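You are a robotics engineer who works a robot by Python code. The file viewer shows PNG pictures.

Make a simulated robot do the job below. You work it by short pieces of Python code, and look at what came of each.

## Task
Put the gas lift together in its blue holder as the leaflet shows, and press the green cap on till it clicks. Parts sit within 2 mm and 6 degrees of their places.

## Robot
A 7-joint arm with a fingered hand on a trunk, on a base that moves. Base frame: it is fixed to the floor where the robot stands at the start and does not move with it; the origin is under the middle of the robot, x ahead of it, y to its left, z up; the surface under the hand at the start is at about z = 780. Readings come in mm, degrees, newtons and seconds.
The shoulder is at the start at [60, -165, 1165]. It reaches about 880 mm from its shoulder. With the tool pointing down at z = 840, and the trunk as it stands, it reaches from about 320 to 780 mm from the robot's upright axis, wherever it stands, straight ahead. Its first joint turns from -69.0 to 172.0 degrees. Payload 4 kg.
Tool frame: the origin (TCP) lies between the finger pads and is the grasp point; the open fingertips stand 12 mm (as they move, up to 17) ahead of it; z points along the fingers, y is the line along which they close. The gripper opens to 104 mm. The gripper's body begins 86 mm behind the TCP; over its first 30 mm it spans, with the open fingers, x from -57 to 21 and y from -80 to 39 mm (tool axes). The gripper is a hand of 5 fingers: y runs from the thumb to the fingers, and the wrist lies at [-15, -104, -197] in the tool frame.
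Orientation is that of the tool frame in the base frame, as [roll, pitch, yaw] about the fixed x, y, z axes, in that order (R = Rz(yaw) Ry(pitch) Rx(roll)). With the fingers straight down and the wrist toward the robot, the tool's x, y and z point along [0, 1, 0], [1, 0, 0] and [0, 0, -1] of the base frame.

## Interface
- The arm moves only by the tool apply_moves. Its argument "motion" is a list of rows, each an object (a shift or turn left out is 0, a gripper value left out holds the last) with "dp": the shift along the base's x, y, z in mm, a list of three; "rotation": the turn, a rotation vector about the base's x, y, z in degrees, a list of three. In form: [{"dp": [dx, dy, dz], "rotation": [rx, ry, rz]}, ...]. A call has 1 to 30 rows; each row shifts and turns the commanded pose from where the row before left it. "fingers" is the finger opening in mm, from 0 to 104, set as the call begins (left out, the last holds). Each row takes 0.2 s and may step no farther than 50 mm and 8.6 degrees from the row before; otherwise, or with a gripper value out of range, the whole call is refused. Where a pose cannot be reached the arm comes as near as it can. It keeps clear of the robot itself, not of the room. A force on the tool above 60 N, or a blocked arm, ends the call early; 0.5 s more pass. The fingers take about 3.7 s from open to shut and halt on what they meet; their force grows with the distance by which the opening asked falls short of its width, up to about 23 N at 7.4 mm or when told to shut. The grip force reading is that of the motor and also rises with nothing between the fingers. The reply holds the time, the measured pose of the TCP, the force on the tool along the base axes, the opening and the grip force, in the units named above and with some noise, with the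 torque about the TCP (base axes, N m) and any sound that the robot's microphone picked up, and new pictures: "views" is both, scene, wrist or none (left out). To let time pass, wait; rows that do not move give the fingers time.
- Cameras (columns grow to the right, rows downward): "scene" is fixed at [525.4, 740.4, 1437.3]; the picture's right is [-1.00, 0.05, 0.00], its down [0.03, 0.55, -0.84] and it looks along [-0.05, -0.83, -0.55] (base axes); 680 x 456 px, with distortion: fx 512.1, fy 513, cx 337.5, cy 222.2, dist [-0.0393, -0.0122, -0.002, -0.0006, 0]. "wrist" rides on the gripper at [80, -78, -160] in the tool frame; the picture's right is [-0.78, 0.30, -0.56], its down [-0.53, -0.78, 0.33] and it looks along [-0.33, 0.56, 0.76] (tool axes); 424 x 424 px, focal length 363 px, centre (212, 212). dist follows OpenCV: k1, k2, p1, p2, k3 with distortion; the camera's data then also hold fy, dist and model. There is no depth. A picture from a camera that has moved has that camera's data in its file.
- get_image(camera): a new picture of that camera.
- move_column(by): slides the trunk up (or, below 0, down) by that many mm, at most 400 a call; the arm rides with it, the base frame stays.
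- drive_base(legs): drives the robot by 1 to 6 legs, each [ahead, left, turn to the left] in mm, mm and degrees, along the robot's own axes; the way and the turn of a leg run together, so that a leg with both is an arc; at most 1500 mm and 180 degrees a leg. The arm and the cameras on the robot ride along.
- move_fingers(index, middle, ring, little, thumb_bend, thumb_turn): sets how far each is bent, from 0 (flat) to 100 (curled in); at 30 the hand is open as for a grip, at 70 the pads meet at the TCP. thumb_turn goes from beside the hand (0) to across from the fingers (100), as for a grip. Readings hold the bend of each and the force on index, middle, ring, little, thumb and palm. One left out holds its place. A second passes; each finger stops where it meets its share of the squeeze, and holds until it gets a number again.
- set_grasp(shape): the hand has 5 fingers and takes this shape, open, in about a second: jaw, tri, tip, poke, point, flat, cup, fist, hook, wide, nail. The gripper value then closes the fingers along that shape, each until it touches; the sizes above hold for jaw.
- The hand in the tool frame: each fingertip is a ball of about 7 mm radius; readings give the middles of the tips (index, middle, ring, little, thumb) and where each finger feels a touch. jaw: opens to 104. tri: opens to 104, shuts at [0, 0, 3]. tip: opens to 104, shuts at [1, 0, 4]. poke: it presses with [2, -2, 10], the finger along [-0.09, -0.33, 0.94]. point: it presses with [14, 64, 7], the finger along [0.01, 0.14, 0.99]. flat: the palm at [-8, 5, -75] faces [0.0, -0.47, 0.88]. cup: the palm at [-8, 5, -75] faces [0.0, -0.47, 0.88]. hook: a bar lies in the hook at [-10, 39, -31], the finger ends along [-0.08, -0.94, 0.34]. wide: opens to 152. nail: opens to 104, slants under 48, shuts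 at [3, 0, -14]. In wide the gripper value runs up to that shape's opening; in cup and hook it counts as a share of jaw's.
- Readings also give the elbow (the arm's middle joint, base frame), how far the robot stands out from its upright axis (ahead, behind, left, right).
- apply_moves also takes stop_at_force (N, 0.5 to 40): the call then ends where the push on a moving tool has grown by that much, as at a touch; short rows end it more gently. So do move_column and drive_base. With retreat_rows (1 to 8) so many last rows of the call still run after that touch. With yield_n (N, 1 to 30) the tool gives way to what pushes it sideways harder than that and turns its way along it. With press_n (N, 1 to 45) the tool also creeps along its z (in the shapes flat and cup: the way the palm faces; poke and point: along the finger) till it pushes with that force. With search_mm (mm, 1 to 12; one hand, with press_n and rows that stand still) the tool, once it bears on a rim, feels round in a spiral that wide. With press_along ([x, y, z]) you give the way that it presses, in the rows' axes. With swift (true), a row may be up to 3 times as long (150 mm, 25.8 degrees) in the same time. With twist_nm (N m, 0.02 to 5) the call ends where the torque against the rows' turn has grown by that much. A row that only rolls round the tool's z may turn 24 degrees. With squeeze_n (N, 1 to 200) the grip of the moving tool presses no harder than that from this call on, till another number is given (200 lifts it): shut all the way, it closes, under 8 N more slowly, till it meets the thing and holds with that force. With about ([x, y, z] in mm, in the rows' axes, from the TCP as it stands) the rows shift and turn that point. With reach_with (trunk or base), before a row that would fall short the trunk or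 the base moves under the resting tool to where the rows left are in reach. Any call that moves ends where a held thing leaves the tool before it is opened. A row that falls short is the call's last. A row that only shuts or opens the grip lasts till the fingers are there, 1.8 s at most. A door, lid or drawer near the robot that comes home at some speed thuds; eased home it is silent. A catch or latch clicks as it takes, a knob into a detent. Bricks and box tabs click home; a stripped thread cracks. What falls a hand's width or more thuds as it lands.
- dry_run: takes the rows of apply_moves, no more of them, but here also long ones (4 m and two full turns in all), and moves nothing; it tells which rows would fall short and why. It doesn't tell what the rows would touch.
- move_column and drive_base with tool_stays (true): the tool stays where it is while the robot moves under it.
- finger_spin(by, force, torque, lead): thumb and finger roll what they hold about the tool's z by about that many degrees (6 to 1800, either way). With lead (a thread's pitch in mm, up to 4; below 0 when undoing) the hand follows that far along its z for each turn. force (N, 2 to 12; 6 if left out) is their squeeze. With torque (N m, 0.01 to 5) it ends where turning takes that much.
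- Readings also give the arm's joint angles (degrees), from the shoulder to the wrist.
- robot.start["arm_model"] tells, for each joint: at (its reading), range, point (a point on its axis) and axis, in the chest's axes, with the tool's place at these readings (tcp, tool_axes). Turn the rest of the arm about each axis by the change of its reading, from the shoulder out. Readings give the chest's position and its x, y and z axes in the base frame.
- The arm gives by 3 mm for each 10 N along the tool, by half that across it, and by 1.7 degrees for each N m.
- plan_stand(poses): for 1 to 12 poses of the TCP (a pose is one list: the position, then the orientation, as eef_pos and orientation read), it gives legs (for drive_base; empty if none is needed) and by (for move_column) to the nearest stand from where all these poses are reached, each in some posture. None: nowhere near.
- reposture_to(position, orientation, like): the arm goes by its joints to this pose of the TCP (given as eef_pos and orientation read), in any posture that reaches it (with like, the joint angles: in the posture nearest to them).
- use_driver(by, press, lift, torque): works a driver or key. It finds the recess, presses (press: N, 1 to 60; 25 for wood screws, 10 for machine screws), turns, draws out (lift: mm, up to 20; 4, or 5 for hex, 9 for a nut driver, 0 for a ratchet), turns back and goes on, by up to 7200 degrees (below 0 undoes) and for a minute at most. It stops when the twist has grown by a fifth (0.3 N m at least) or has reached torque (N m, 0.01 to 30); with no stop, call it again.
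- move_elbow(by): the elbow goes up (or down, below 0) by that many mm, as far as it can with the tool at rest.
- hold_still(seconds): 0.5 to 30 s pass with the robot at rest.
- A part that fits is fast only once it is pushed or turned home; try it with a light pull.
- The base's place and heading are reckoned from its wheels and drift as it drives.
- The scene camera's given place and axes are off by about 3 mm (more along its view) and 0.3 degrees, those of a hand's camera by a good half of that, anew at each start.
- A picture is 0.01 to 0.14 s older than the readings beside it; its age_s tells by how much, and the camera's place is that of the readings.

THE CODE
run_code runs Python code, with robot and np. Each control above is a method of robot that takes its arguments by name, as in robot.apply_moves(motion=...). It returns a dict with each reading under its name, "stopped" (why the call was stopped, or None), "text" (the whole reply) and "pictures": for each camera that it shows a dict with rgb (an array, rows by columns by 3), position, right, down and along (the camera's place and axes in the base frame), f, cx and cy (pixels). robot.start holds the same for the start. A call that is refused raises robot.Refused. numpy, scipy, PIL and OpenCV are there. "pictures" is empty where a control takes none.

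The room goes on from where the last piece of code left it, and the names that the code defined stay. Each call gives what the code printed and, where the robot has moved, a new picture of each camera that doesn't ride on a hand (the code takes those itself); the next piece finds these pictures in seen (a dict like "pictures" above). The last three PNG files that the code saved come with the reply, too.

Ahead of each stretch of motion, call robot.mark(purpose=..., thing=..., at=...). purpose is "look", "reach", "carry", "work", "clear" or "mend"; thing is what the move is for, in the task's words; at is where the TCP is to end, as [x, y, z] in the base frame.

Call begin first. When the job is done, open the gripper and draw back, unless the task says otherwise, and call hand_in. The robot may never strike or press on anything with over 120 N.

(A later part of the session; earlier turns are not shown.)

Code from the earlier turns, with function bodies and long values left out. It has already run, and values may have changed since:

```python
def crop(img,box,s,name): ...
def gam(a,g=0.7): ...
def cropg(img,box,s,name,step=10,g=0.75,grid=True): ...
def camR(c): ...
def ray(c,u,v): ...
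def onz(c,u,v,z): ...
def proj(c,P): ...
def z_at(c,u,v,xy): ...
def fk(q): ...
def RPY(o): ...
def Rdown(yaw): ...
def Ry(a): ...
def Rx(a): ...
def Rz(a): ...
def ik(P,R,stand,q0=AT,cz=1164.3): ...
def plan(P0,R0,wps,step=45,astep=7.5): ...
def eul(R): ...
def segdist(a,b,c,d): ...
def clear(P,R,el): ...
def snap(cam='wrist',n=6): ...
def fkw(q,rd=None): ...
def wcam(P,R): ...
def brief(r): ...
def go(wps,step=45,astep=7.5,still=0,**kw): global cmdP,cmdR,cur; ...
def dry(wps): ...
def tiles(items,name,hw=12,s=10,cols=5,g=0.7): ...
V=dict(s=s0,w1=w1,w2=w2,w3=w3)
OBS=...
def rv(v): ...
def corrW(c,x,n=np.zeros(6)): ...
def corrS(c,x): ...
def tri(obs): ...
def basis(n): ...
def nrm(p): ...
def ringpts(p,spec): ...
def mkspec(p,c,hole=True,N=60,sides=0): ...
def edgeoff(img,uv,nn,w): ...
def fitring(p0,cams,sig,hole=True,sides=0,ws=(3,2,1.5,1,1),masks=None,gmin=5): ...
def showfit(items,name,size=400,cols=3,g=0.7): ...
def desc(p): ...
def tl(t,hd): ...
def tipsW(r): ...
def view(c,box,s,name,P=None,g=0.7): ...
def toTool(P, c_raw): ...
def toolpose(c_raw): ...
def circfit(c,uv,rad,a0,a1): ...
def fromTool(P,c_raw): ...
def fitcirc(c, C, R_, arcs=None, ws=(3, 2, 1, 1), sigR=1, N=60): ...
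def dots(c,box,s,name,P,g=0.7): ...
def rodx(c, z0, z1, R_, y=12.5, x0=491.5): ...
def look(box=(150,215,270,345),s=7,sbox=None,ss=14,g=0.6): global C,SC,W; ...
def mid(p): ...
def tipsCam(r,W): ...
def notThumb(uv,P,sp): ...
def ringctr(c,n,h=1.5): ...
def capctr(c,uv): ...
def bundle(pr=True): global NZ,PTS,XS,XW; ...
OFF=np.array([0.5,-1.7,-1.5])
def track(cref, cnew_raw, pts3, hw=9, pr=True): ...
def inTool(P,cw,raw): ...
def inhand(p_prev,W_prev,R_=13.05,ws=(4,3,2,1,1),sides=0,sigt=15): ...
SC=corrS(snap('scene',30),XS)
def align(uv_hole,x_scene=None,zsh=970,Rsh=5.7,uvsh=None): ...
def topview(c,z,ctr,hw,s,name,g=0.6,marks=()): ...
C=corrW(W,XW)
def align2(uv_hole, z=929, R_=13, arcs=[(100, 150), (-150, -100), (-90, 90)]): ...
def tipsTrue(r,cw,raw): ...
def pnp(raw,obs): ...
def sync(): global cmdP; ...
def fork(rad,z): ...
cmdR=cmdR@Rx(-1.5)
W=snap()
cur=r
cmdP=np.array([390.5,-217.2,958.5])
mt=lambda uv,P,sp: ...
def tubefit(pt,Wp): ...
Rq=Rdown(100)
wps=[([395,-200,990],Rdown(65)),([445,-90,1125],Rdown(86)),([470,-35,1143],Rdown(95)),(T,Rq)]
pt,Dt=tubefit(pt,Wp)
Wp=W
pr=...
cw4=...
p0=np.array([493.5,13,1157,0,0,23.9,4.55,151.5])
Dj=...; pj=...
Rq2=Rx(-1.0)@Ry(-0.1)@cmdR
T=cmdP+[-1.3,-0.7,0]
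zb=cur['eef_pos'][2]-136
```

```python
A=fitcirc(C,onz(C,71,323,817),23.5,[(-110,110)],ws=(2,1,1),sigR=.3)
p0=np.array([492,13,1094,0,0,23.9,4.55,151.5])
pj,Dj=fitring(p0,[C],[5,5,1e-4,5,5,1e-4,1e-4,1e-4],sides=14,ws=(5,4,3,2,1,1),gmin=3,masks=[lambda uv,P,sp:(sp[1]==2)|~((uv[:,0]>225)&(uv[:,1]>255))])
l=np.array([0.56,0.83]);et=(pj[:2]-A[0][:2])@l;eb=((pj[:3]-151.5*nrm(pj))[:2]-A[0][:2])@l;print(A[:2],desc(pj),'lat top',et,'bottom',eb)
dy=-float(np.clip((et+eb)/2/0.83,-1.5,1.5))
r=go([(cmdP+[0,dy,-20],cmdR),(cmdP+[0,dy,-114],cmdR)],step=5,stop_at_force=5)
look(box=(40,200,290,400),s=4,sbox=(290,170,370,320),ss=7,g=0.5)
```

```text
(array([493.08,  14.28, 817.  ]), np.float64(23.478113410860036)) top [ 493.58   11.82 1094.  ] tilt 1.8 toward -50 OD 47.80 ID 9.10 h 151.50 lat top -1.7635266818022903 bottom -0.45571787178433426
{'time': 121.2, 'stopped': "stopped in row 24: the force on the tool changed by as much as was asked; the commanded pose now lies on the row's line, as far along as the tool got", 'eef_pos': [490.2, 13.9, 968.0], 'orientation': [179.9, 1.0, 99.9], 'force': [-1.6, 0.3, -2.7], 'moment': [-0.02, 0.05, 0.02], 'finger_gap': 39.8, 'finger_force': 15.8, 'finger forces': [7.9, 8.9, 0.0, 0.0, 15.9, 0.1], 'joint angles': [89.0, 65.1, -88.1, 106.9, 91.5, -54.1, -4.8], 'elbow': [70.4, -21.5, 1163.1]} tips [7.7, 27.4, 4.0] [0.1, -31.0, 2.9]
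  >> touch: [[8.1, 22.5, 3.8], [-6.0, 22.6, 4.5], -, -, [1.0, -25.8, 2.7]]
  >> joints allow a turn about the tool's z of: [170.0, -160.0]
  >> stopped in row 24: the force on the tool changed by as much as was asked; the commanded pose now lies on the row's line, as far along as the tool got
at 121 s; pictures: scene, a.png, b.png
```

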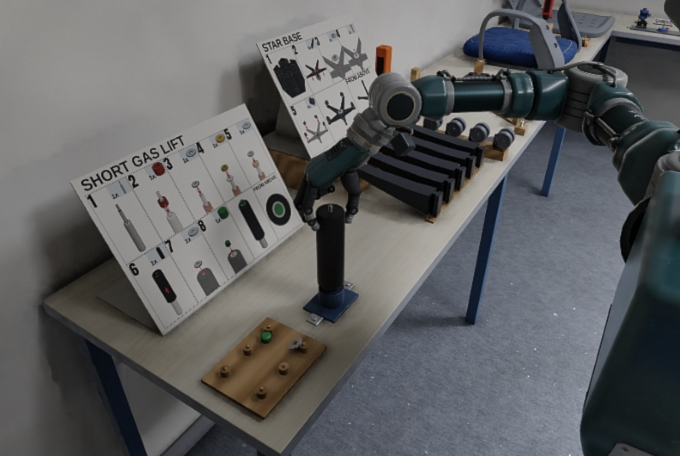

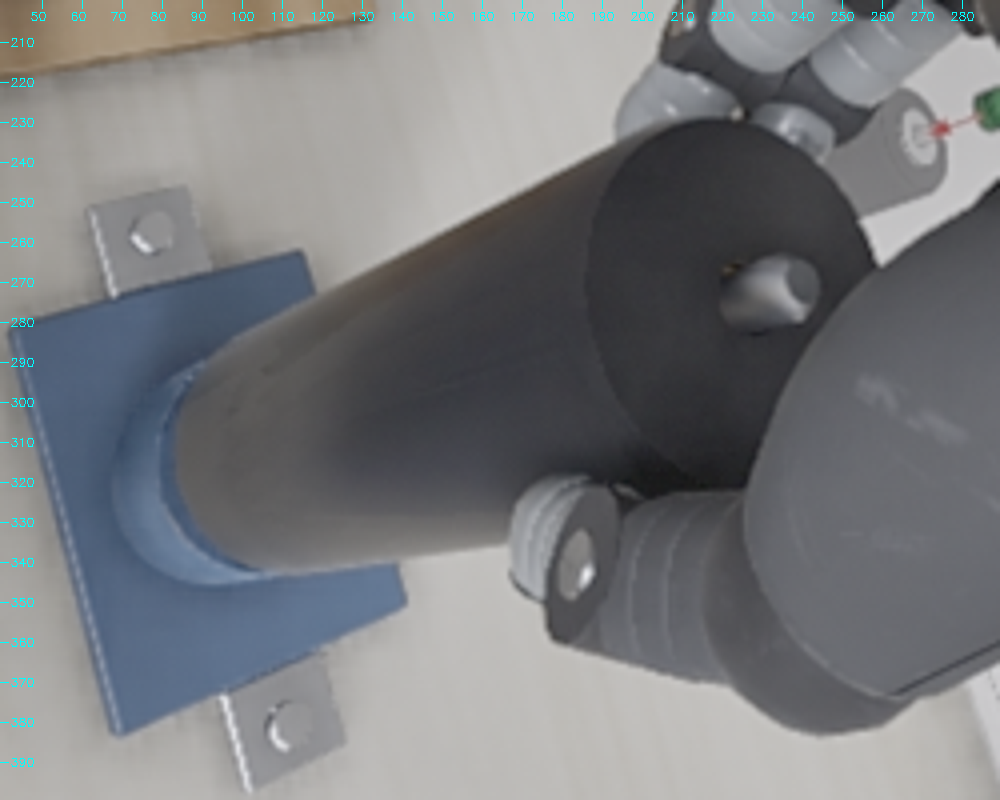

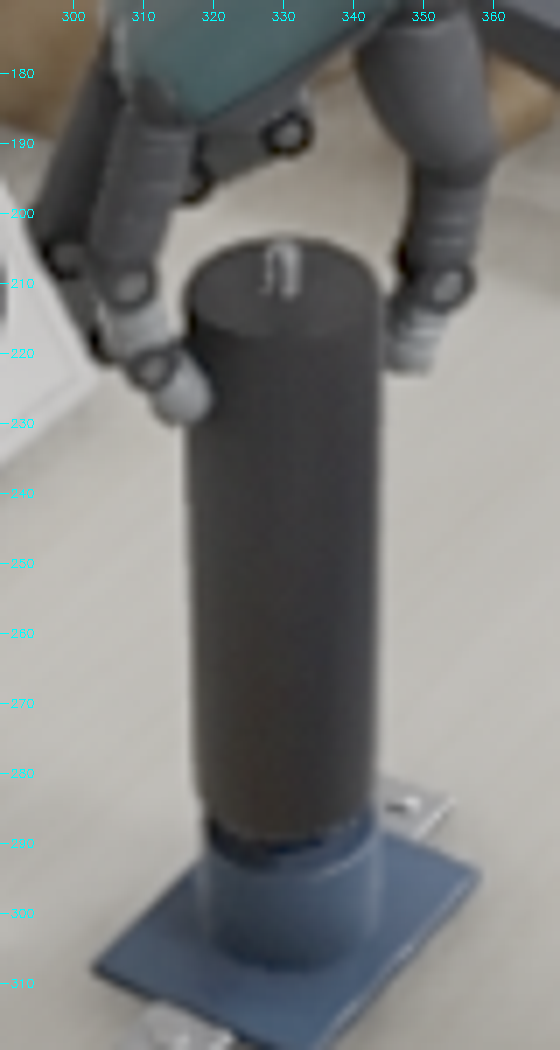

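```python
robot.mark(purpose='clear',thing='black tube',at=[493,20,1015])
cmdP=np.array([490.4,13.7,967.5]);cmdR=Rq2
r=go([(cmdP,cmdR)],fingers=62)
Wtube=snap();Stube=corrS(snap('scene',12),XS);view(Stube,(300,190,360,310),7,'c.png',g=0.5)
r=go([([491,15,1000],cmdR),([500,35,1022],Rdown(92))],step=20,fingers=80,squeeze_n=200)
r=robot.set_grasp(shape='nail');cur=r
Rf=Rdown(-21);post=np.array([543.2,136.8]);u=np.array([np.cos(np.radians(-25)),np.sin(np.radians(-25))]);FK=np.array([2.9,-1,-14.3])
wps=[([530,120,1015],Rdown(55)),([540,142,910],Rdown(5)),(fork(-3,850),Rf),(fork(-3,822),Rf)]
dry(wps+[(fork(-3,801),Rf),(fork(22,795),Rf)])
```

```text
{'time': 122.7, 'stopped': None, 'eef_pos': [490.4, 15.5, 966.4], 'orientation': [179.8, 1.0, 99.9], 'force': [-0.3, -0.4, 0.0], 'moment': [0.0, -0.03, 0.01], 'finger_gap': 63.5, 'finger_force': 0.2, 'finger forces': [0.0, 0.1, 0.0, 0.0, 0.0, 0.1], 'joint angles': [88.9, 65.1, -88.1, 106.9, 91.4, -53.9, -4.8], 'elbow': [70.4, -21.5, 1163.1]} tips [8.3, 38.3, 3.9] [-0.8, -38.4, 3.5]
  >> mean force: [0.08, -0.18, -0.21]
  >> joints allow a turn about the tool's z of: [170.0, -160.0]
{'time': 124.0, 'stopped': None, 'eef_pos': [502.7, 36.8, 1023.1], 'orientation': [-179.9, 0.2, 92.1], 'force': [-0.2, -0.4, 0.3], 'moment': [0.04, 0.01, -0.01], 'finger_gap': 81.9, 'finger_force': 0.0, 'finger forces': [0.1, 0.0, 0.0, 0.1, 0.0, 0.0], 'joint angles': [94.5, 62.6, -85.4, 110.0, 87.5, -61.0, 11.5], 'elbow': [84.4, -24.4, 1183.2]} tips [9.1, 46.8, 4.2] [0.0, -47.9, 3.5]
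  >> joints allow a turn about the tool's z of: [180.0, -170.0]
every row is in reach
fingertips at the last pose, as now bent (base frame): [[543.0, 78.0, 777.0], [554.0, 135.0, 823.0], [540.0, 144.0, 836.0], [530.0, 149.0, 843.0], [582.0, 184.0, 780.0]]
at 125 s; pictures: scene, c.png
```

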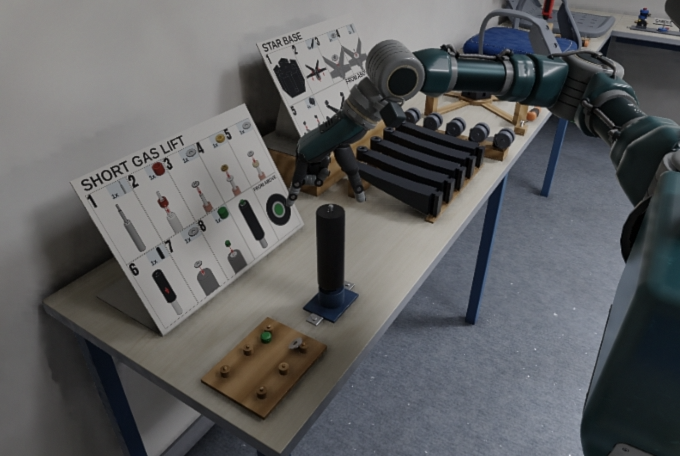

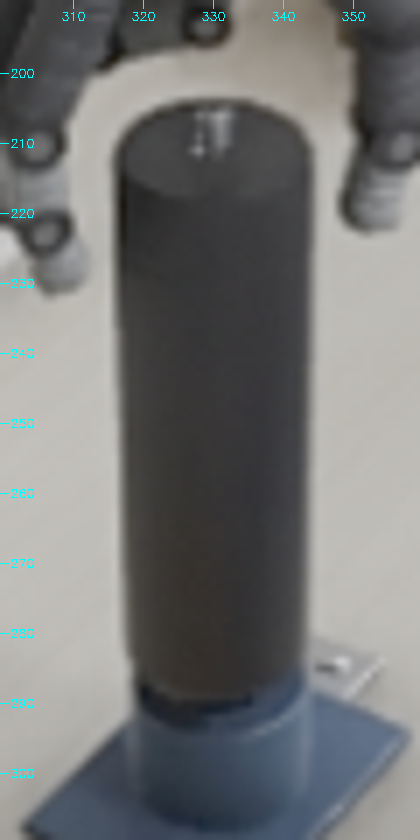

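```python
robot.mark(purpose='reach',thing='washer (step 7)',at=list(fork(-3,822)))
cmdP=cmdP+[1,1,0]
r=go(wps,step=25,astep=7,fingers=20)
look(box=(120,190,290,370),s=6,sbox=(230,250,380,400),ss=6,g=0.5)
print(tipsW(cur).mean(0),tipsCam(cur,W).mean(0),post+u*-3)
view(C,(0,0,424,424),2.4,'c.png',[PTS['wC'],[*post,804],PTS['h1'],PTS['h2'],PTS['sc1'],PTS['cap'],PTS['b1']],g=0.5)
```

```text
{'time': 129.5, 'stopped': None, 'eef_pos': [537.5, 138.1, 807.5], 'orientation': [-179.9, 0.2, -20.9], 'force': [-0.4, -0.2, 0.1], 'moment': [-0.03, 0.01, 0.06], 'finger_gap': 19.7, 'finger_force': 0.0, 'finger forces': [0.1, 0.0, 0.0, 0.1, 0.0, 0.1], 'joint angles': [82.7, 18.2, -107.6, 94.3, 65.4, -104.6, 154.7], 'elbow': [325.3, 55.0, 1116.9]} tips [1.6, 17.8, -13.1] [3.2, -17.6, -14.7]
  >> joints allow a turn about the tool's z of: [30.0, -130.0]
[539.74 137.11 821.39] [539.2  136.12 818.39] [540.48 138.07]
at 130 s; pictures: scene, a.png, b.png, c.png
```

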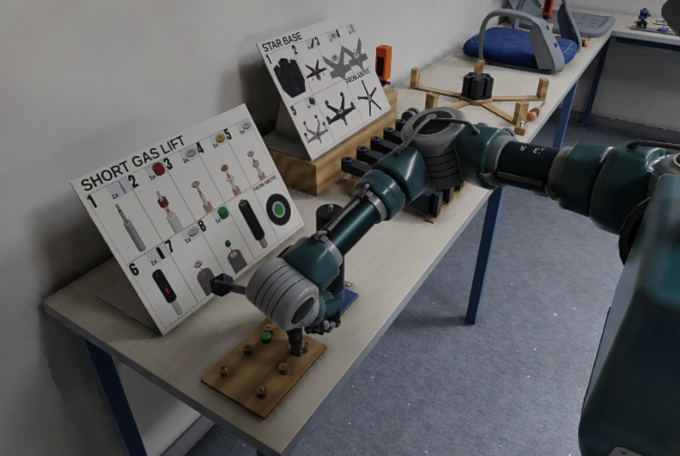

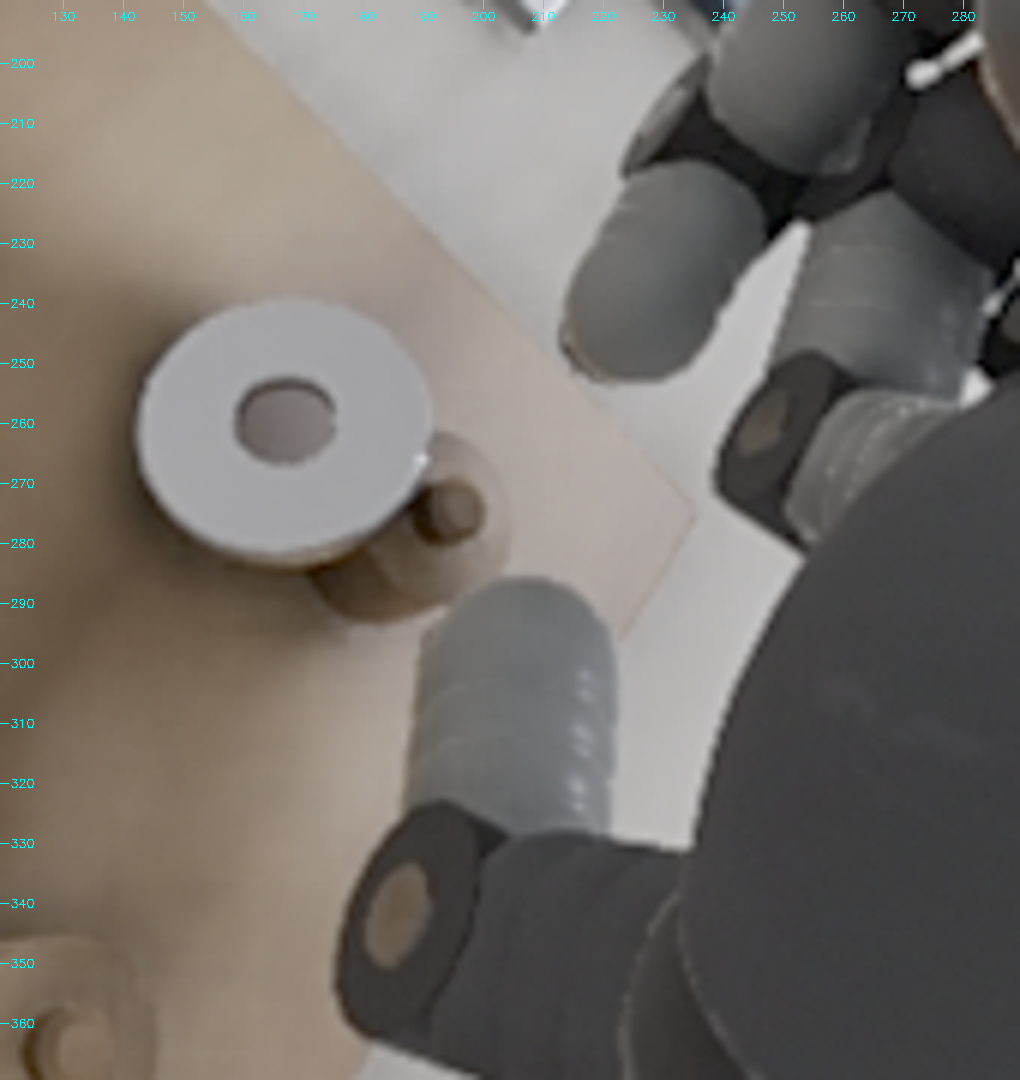

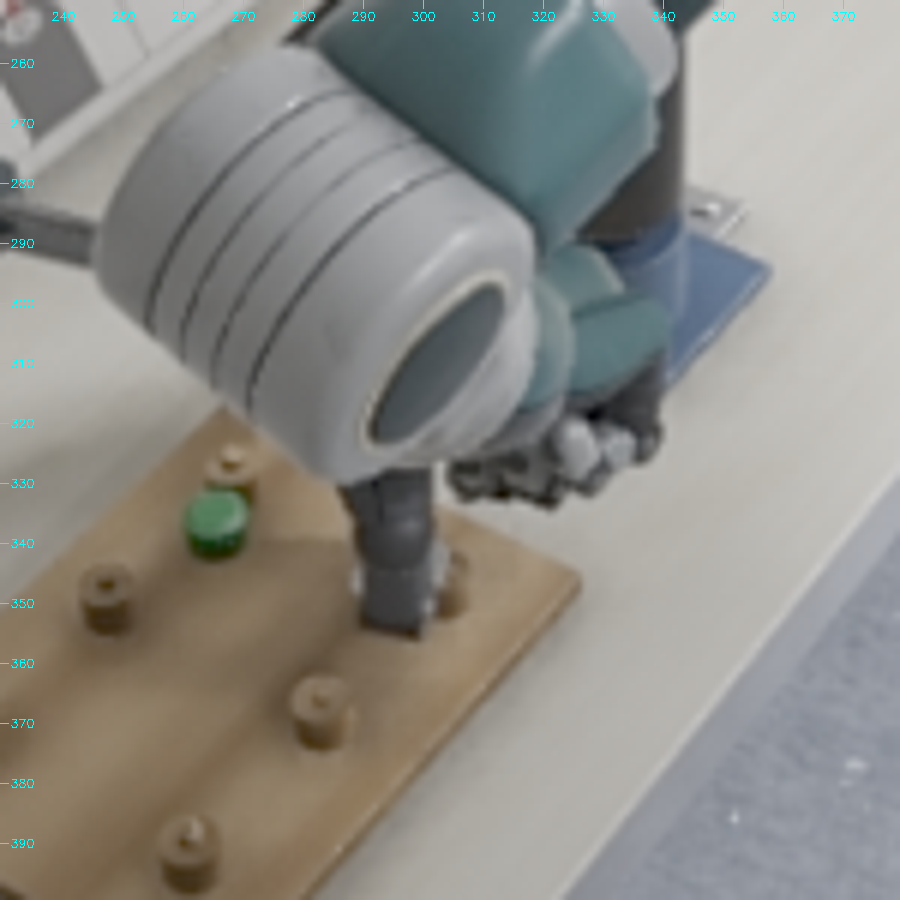

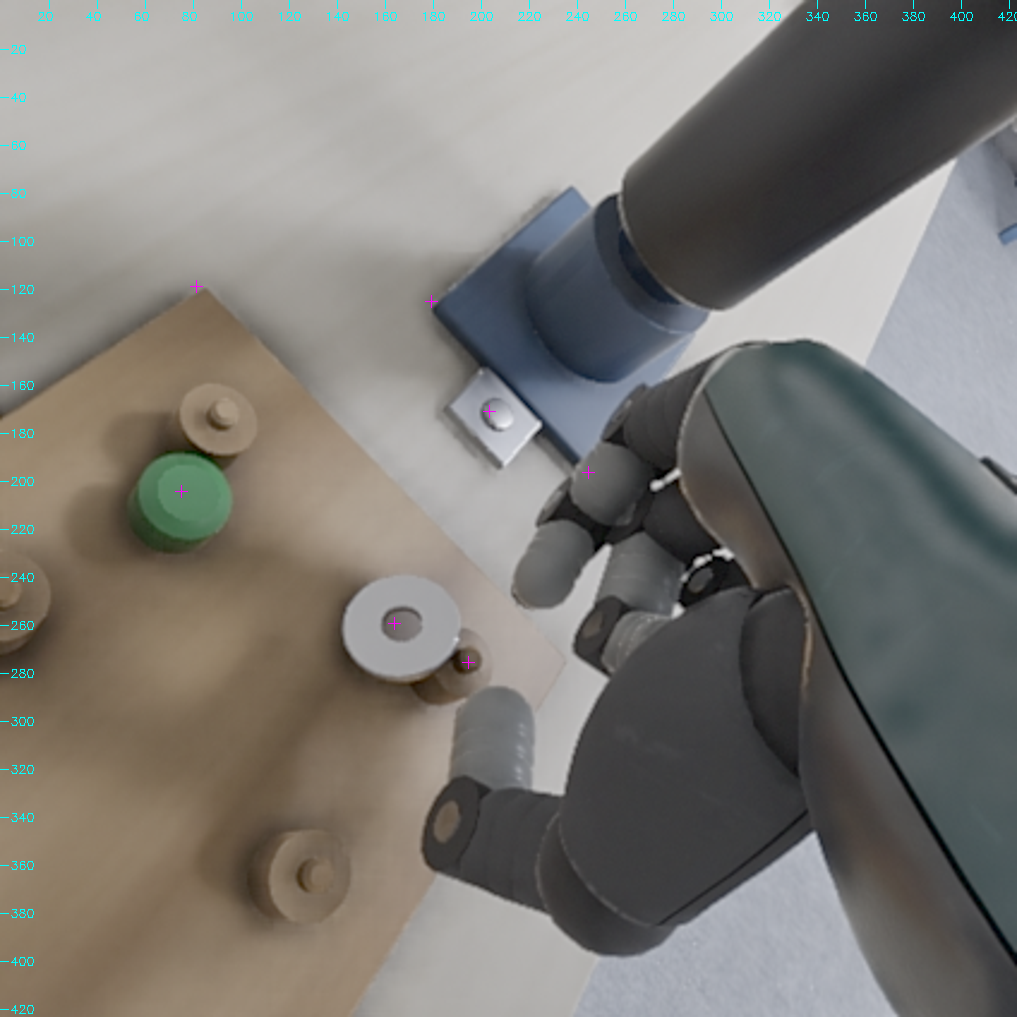

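```python
we=W;V['we']=we
pc,Dc=fitring([*onz(C,166.7,259.7,796.3),*tl(34,-23),13,4.4,2.5],[C],[5,5,.3,10,10,1,.3,.3],ws=(3,2,1,1))
OBS['we']=dict(b1=(84.5,119),h1=(179.3,127.3),sc1=(206.5,171),cap=(76.8,203.3),wC=tuple(proj(C,pc[:3])[0]),pegC=(195.3,274.3),pegBe=(130.5,365.5),pegCap=(92.7,170.2),b2=(235,275.3))
OBS['w3'].update(pegC=(131.5,388.5),pegBe=(70.3,343),pegCap=(182.5,303.6))
OBS['s'].update(b2=(326.4,344.7))
tiles([(C['rgb'],*uv,n) for n,uv in OBS['we'].items()],'b.png',hw=14,s=8,cols=5,g=0.6)
bundle()
cE=corrW(we,XW,NZ['we'])
pc,Dc=fitring([*PTS['wC'],*tl(34,-23),13,4.4,2.5],[cE],[5,5,.1,10,10,1,.3,.3],ws=(3,2,1,1));print(desc(pc))
print(inTool(mid(pc),cE,W),inTool(PTS['pegC'],cE,W),tipsTrue(cur,cE,W))
```

```text
s rms 0.32 [('sc1', array([-0.51, -1.  ])), ('sc2', array([-0.82,  0.01]))]
w3 rms 0.18 []
w2 rms 0.2 []
w1 rms 0.03 []
w4 rms 0.04 []
wc rms 0.16 []
wd rms 0.15 []
we rms 0.19 []
XS [-0.26  0.04 -0.29 -0.07  0.05 -0.11 -6.55  0.58 -0.09] XWn [ 0.05  0.18 -0.36 -0.08  0.1  -0.16] XW kept [-0.08 -0.12 -0.1  -0.1   0.01 -0.21]
{'w3': array([ 0.87,  0.88, -0.11,  0.07,  0.1 ,  0.1 ]), 'w2': array([-0.09,  0.1 ,  0.41,  0.01,  0.1 , -0.  ]), 'w1': array([ 0.49,  0.4 , -0.33,  0.03,  0.08,  0.07]), 'w4': array([-0.03,  0.42, -1.53,  0.03,  0.1 ,  0.05]), 'wc': array([ 0.29,  0.16, -0.47,  0.  ,  0.13,  0.04]), 'wd': array([-0.42, -0.18,  0.27,  0.02,  0.05, -0.04]), 'we': array([-0.16,  0.41, -0.23, -0.08,  0.13,  0.11])}
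{'A': array([665.61, 169.35, 798.15]), 'L1': array([790.69,  87.61, 782.71]), 'L2': array([ 542.02, -253.76,  782.7 ]), 'L3': array([ 660.22, -337.62, 1046.69]), 'b1': array([608.68,  52.99, 787.6 ]), 'b2': array([504.54, 128.16, 787.7 ]), 'b4': array([707.48, 190.49, 787.46]), 'bear': array([585.96, 163.36, 799.7 ]), 'cap': array([607.64, 110.42, 800.82]), 'h1': array([545.11,  28.39, 782.02]), 'h2': array([489.43,  67.36, 782.14]), 'h3': array([437.39,  -3.96, 782.17]), 'pegA': array([667.87, 182.6 , 804.96]), 'pegBe': array([575.02, 180.85, 802.85]), 'pegC': array([542.74, 135.92, 802.74]), 'pegCap': array([603.3 ,  91.77, 802.55]), 'red': array([635.81, 136.66, 816.41]), 'sc1': array([524.73,  58.51, 785.18]), 'sc2': array([457.62, -35.53, 779.91]), 'tip': array([490.9 ,  12.95, 994.68]), 'tube': array([ 389.13, -217.7 ,  931.89]), 'wA': array([668.16, 181.55, 801.79]), 'wB': array([607.14, 225.65, 801.76]), 'wC': array([557.08, 128.76, 797.1 ])}
top [556.98 128.74 797.1 ] tilt 33.5 toward -28 OD 25.90 ID 9.22 h 0.37
[21.21  1.09  7.29] [ 5.44 -0.59  1.54] [[532.7  120.06 817.39]
 [546.7  152.61 818.99]]
at 130 s; pictures: b.png
```

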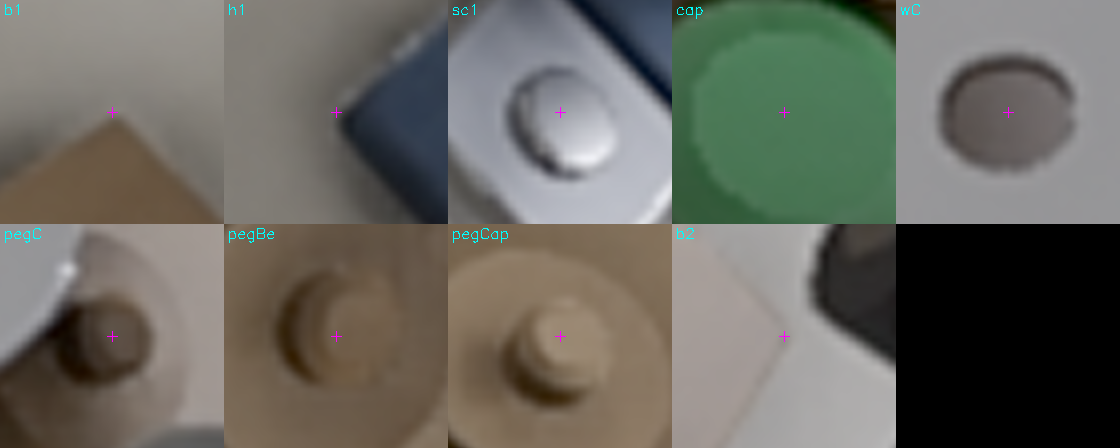

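```python
P0=cmdP.copy()
wps=[(P0+Rf@np.array(d_),Rf) for d_ in ([4,-0.2,16.5],[11,1,17],[17.5,1.4,19.5],[24,1.8,21.5])]
robot.mark(purpose='work',thing='washer (step 7): slide it flat',at=list(wps[-1][0]))
r=go(wps,step=3.6,stop_at_force=4)
look(box=(130,190,290,370),s=6,sbox=(230,250,380,400),ss=4,g=0.5)
TP3=[PTS['b1'],PTS['h1'],PTS['cap'],PTS['pegCap']-[0,0,1.5],PTS['pegBe']-[0,0,1.5],PTS['sc1']]
cw5=track(cE,W,TP3);print(tipsTrue(cur,cw5,W))
```

```text
{'time': 132.1, 'stopped': None, 'eef_pos': [559.2, 127.1, 786.5], 'orientation': [180.0, 0.3, -20.8], 'force': [-0.5, 0.0, -0.4], 'moment': [0.01, -0.03, -0.02], 'finger_gap': 19.7, 'finger_force': 0.1, 'finger forces': [0.1, 0.0, 0.1, 0.0, 0.0, 0.0], 'joint angles': [80.7, 15.6, -107.9, 86.7, 63.4, -101.8, 150.7], 'elbow': [337.9, 63.8, 1103.1]} tips [1.6, 17.8, -13.1] [3.2, -17.6, -14.7]
  >> joints allow a turn about the tool's z of: [40.0, -120.0]
track 5 [-0.17  1.16  0.97 -0.19  0.14  0.09] rms 0.61
[[554.88 109.74 796.57]
 [568.85 142.3  798.17]]
at 132 s; pictures: scene, a.png, b.png
```

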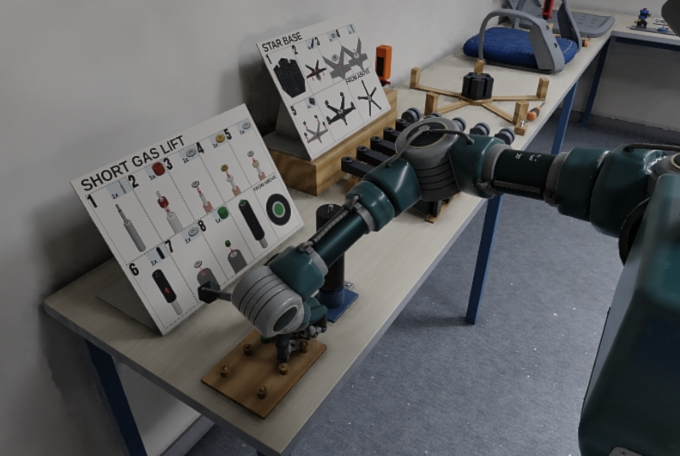

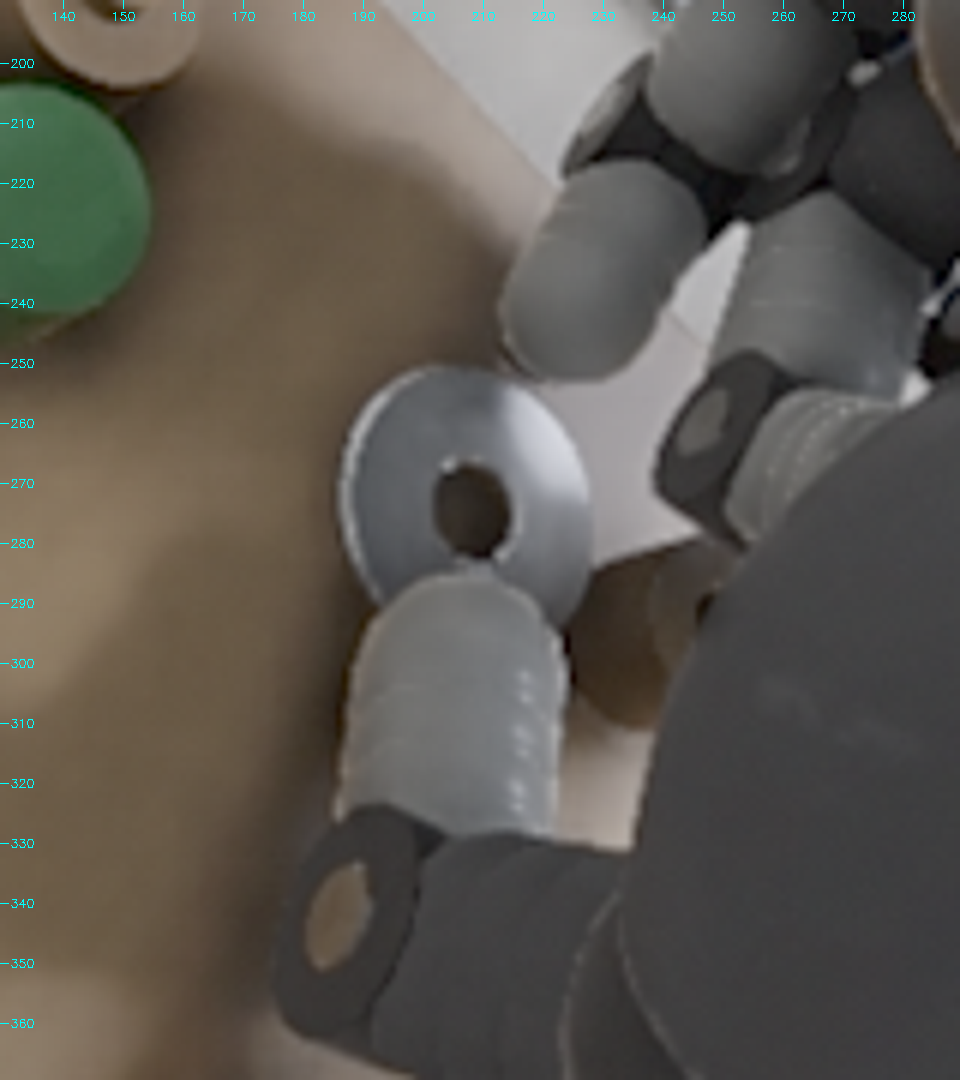

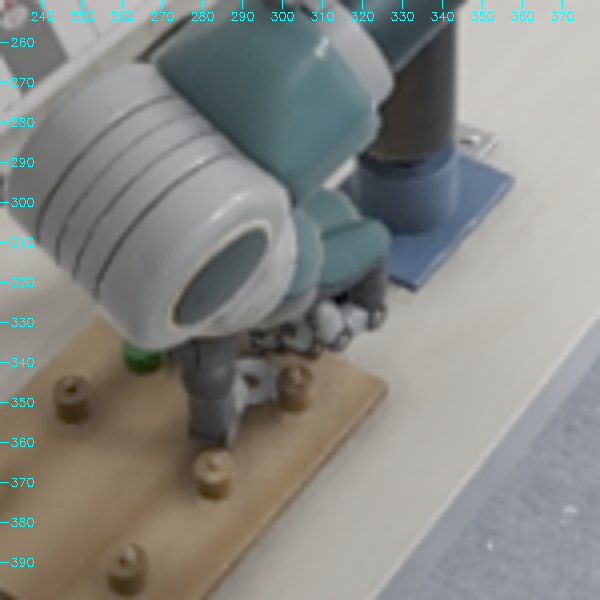

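```python
robot.mark(purpose='reach',thing='washer (step 7)',at=list(cmdP+[0,0,-4]))
Rg=Rdown(-23)@Rx(-1.5)
r=go([(cmdP+[0,0,-0.5],Rg)],fingers=28,still=1)
r=robot.apply_moves(motion=[dict(dp=[0,0,-0.9])]*2+[dict(dp=[0,0,0])]*2,press_n=3);cur=r;brief(r);sync()
look(box=(160,200,290,340),s=7,sbox=(250,320,320,390),ss=10,g=0.5)
p,D=fitring([*onz(C,213,273,789.9),0,0,13,4.4,2],[C],[5,5,1e-4,1e-4,1e-4,.3,.5,.1],ws=(4,3,2,1,1),masks=[lambda uv,P,sp:(uv[:,1]<288)]);Wp=W
print(desc(p),toTool(p[:3],W)+OFF,proj(C,p[:3]),toolpose(W)[0])
```

```text
{'time': 132.9, 'stopped': None, 'eef_pos': [558.0, 126.6, 786.6], 'orientation': [178.6, 0.3, -22.9], 'force': [-0.8, -3.5, 2.3], 'moment': [0.14, -0.05, 0.0], 'finger_gap': 27.1, 'finger_force': 0.1, 'finger forces': [0.0, 0.0, 0.1, 0.0, 4.4, 0.0], 'joint angles': [80.3, 14.6, -107.9, 85.3, 63.8, -103.5, 152.3], 'elbow': [341.1, 68.6, 1100.9]} tips [2.1, 21.5, -13.6] [1.9, -19.7, -15.5]
  >> touch: [-, -, -, -, [-2.5, -47.9, -15.1]]
  >> joints allow a turn about the tool's z of: [30.0, -130.0]
{'time': 133.9, 'stopped': None, 'eef_pos': [558.9, 125.1, 786.2], 'orientation': [178.7, 0.3, -23.0], 'force': [-2.1, -6.3, 3.5], 'moment': [0.28, -0.12, -0.03], 'finger_gap': 29.9, 'finger_force': 0.0, 'finger forces': [0.1, 0.0, 0.0, 0.0, 7.6, 0.0], 'joint angles': [80.2, 14.7, -107.8, 85.2, 63.8, -103.4, 152.2], 'elbow': [338.0, 67.3, 1098.4]} tips [2.1, 21.5, -13.6] [1.3, -20.9, -14.3]
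  >> mean force: [-1.44, -6.3, 3.4]
  >> touch: [-, -, -, -, [-3.7, -50.2, -15.6]]
  >> joints allow a turn about the tool's z of: [30.0, -130.0]
top [557.69 124.18 789.9 ] tilt 0.0 toward -2 OD 25.44 ID 8.88 h 6.80 [-0.82  0.7  -5.48] [[212.47 275.09]] [559.79 125.8  785.87]
at 134 s; pictures: scene, a.png, b.png
```

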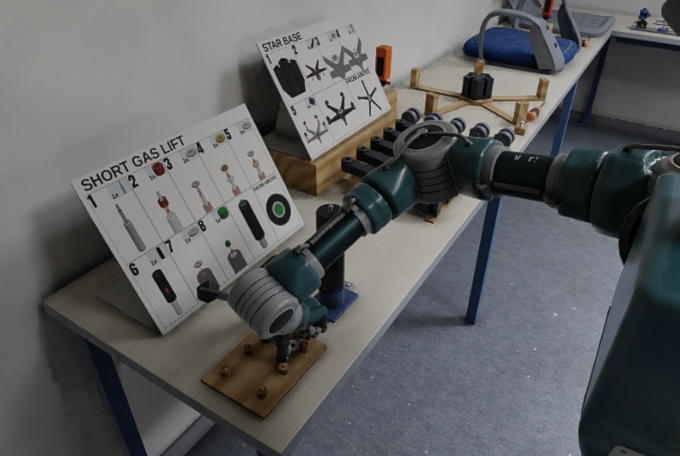

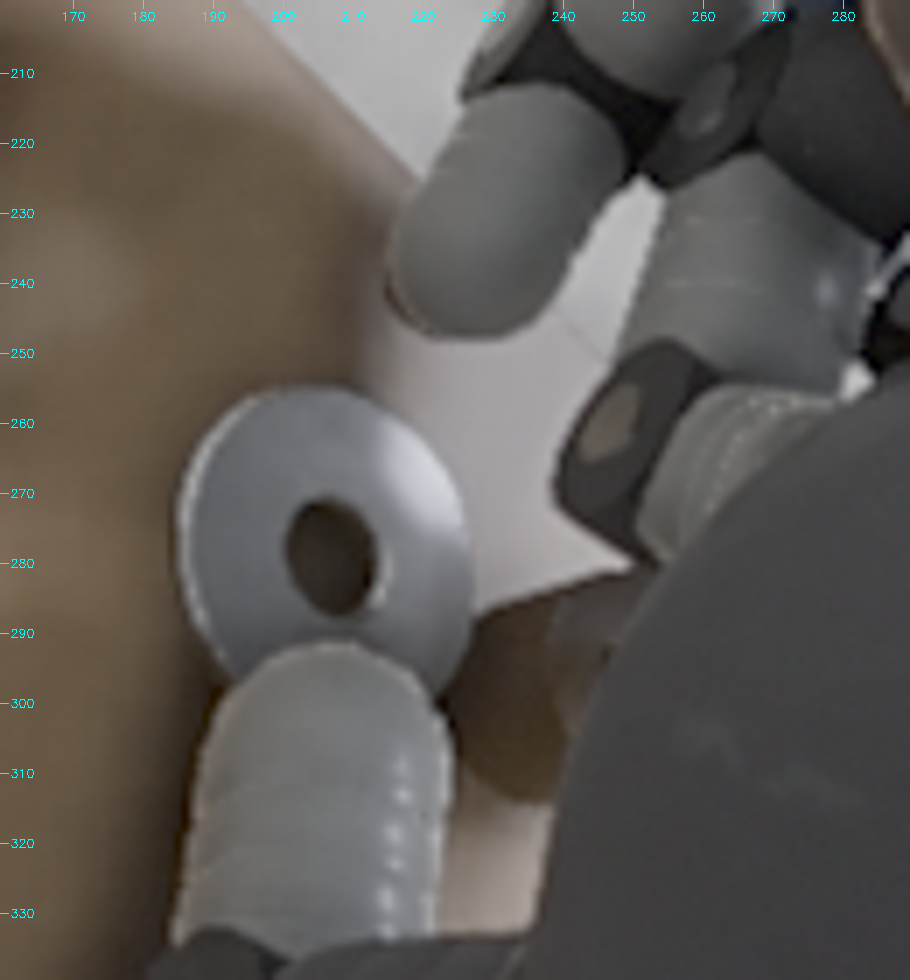

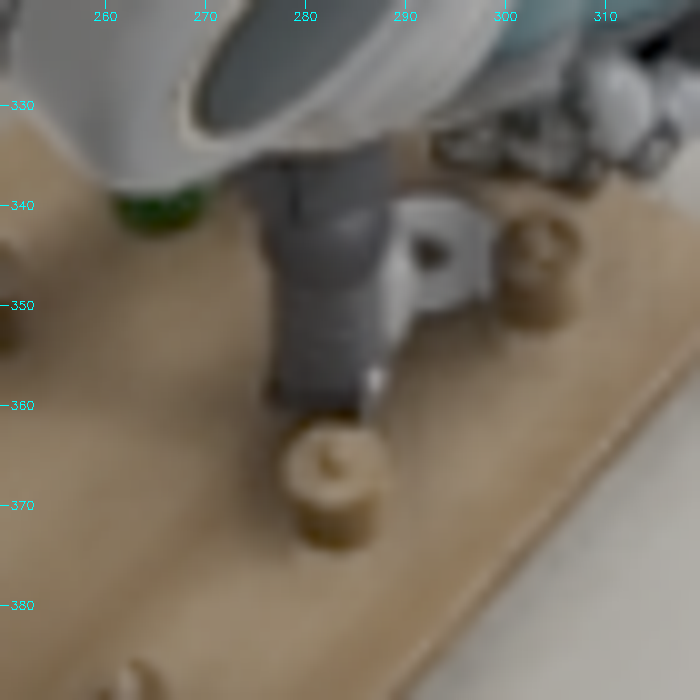

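```python
cw5=track(cE,W,TP3)
p,D=fitring([*onz(cw5,207.3,279,790),0,0,13,4.4,1],[cw5],[5,5,1e-4,1e-4,1e-4,.3,.5,.5],ws=(2,1,1),masks=[lambda uv,P,sp:(uv[:,1]<290)]);e=inTool(p[:3],cw5,W);print(desc(p),e);pCw=p
Rg2=Rdown(-36)@Rx(-1.5);T=cmdP+cmdR@np.array([e[0],e[1],0])-Rg2@np.array([1.6,-0.8,0]);T[2]=787
robot.mark(purpose='mend',thing='washer (step 7)',at=list(T))
r=go([(cmdP+[0,0,2.5],Rdown(-25)@Rx(-1.5)),(T,Rg2)],astep=4)
look(box=(160,200,290,340),s=7,sbox=(250,320,320,390),ss=10,g=0.5)
cw5=track(cE,W,TP3);print(inTool(pCw[:3],cw5,W),proj(cw5,pCw[:3]),inTool(PTS['pegBe'],cw5,W))
```

```text
track 4 [-0.36  0.54  0.78 -0.03  0.1   0.15] rms 0.12
top [562.02 126.91 790.  ] tilt 0.0 toward -70 OD 25.79 ID 8.62 h 0.48 [ 2.13 -3.43 -6.77]
{'time': 135.3, 'stopped': None, 'eef_pos': [561.1, 132.7, 785.4], 'orientation': [178.3, 0.3, -35.6], 'force': [0.8, 1.6, -0.1], 'moment': [0.02, 0.02, -0.01], 'finger_gap': 29.2, 'finger_force': 0.1, 'finger forces': [0.0, 0.1, 0.0, 0.0, 0.1, 0.0], 'joint angles': [77.9, 11.8, -104.3, 78.1, 68.1, -107.9, 159.4], 'elbow': [348.9, 81.9, 1085.8]} tips [2.1, 21.5, -13.6] [2.7, -23.8, -15.6]
  >> joints allow a turn about the tool's z of: [20.0, -140.0]
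track 5 [-0.83  1.91  1.38  0.03  0.14  0.05] rms 0.21
[ 3.22  3.11 -8.36] [[210.86 266.21]] [-17.69 -47.89 -22.66]
at 135 s; pictures: scene, a.png, b.png
```

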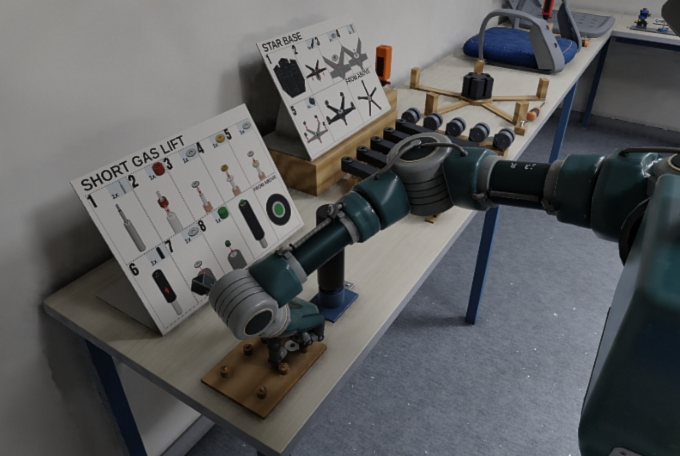

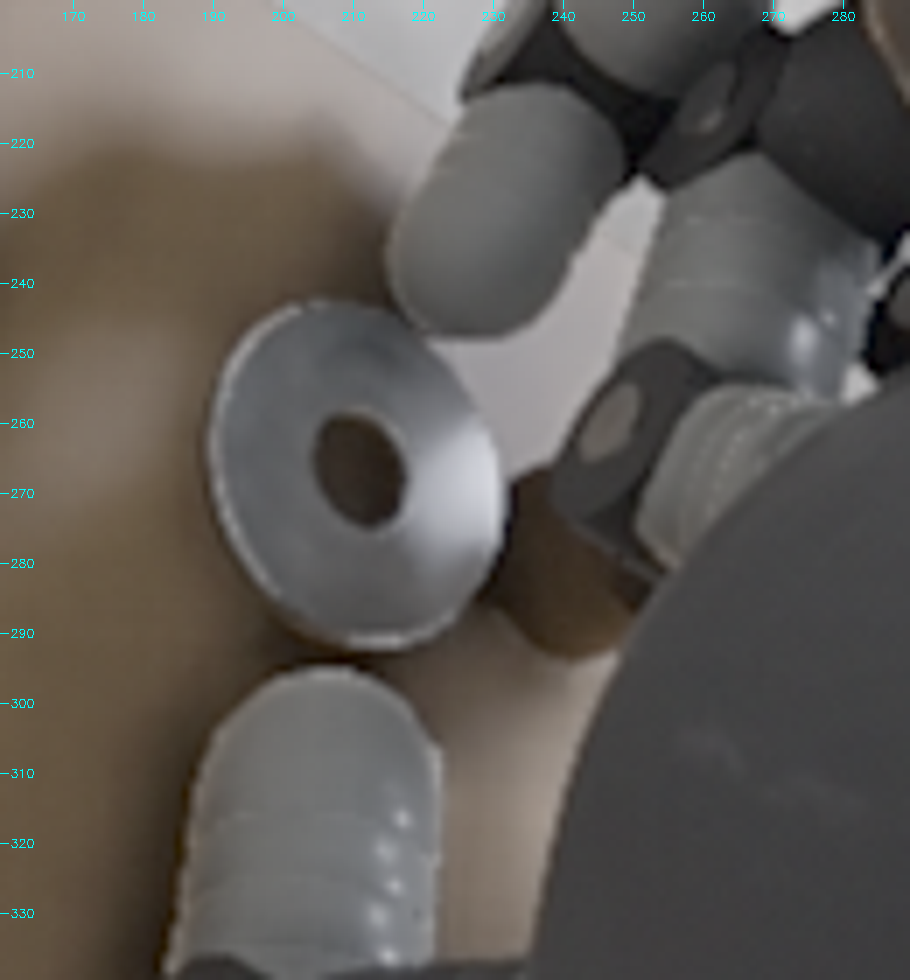

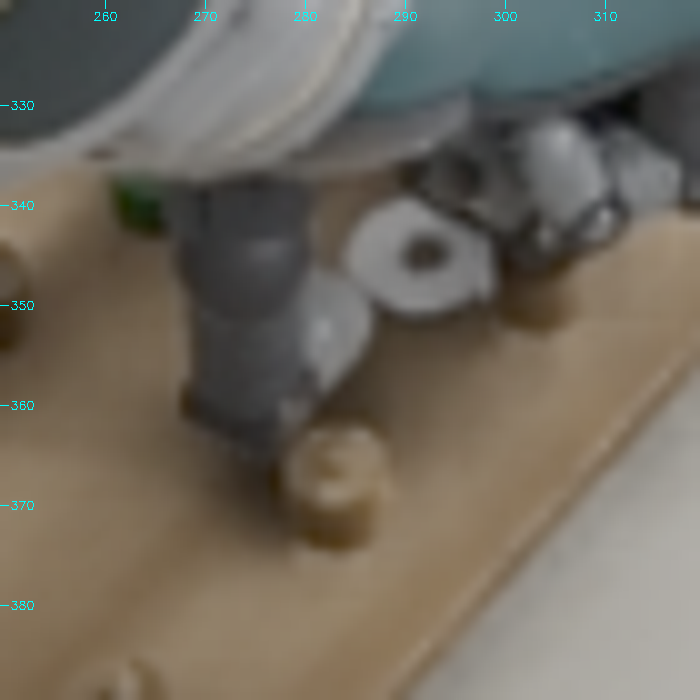

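```python
d=Rdown(-36)@np.array([1.3,3.6,0])
robot.mark(purpose='reach',thing='washer (step 7)',at=list(cmdP+d+[0,0,-3]))
r=go([(cmdP+d,cmdR)])
r=robot.apply_moves(motion=[dict(dp=[0,0,-0.7])]*2+[dict(dp=[0,0,0])]*2,press_n=3);cur=r;brief(r);sync()
look(box=(160,200,290,340),s=7,sbox=(250,320,320,390),ss=10,g=0.5)
cw5=track(cE,W,TP3);e=inTool(pCw[:3],cw5,W);print(e,proj(cw5,pCw[:3]));print(cur.get('touch'))
```

```text
{'time': 135.9, 'stopped': None, 'eef_pos': [559.1, 128.1, 784.0], 'orientation': [178.3, 0.3, -35.6], 'force': [0.8, 0.7, 0.9], 'moment': [0.02, 0.01, -0.01], 'finger_gap': 29.2, 'finger_force': 0.0, 'finger forces': [0.1, 0.0, 0.1, 0.0, 0.1, 0.1], 'joint angles': [77.9, 12.5, -104.4, 78.4, 67.8, -107.6, 159.1], 'elbow': [346.3, 76.7, 1082.6]} tips [2.1, 21.5, -13.6] [2.7, -23.8, -15.6]
  >> joints allow a turn about the tool's z of: [20.0, -140.0]
{'time': 136.9, 'stopped': None, 'eef_pos': [558.7, 127.8, 780.7], 'orientation': [178.3, 0.3, -35.6], 'force': [-1.7, 0.4, 3.1], 'moment': [-0.07, -0.03, 0.02], 'finger_gap': 27.6, 'finger_force': 0.1, 'finger forces': [1.8, 0.0, 0.1, 0.0, 1.4, 0.0], 'joint angles': [77.6, 12.3, -104.5, 78.0, 67.5, -107.3, 159.0], 'elbow': [349.0, 77.6, 1082.3]} tips [1.9, 20.6, -14.2] [1.6, -22.3, -15.0]
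  >> mean force: [-0.47, 0.53, 2.42]
  >> touch: [[6.3, 17.2, -6.3], -, -, -, [0.4, -23.3, -7.9]]
  >> joints allow a turn about the tool's z of: [20.0, -140.0]
track 6 [-2.35  0.32 -0.32 -0.01  0.14  0.05] rms 0.2
[  2.02  -1.31 -11.86] [[213.98 273.34]]
[[6.3, 17.2, -6.3], None, None, None, [0.4, -23.3, -7.9]]
at 137 s; pictures: scene, a.png, b.png
```

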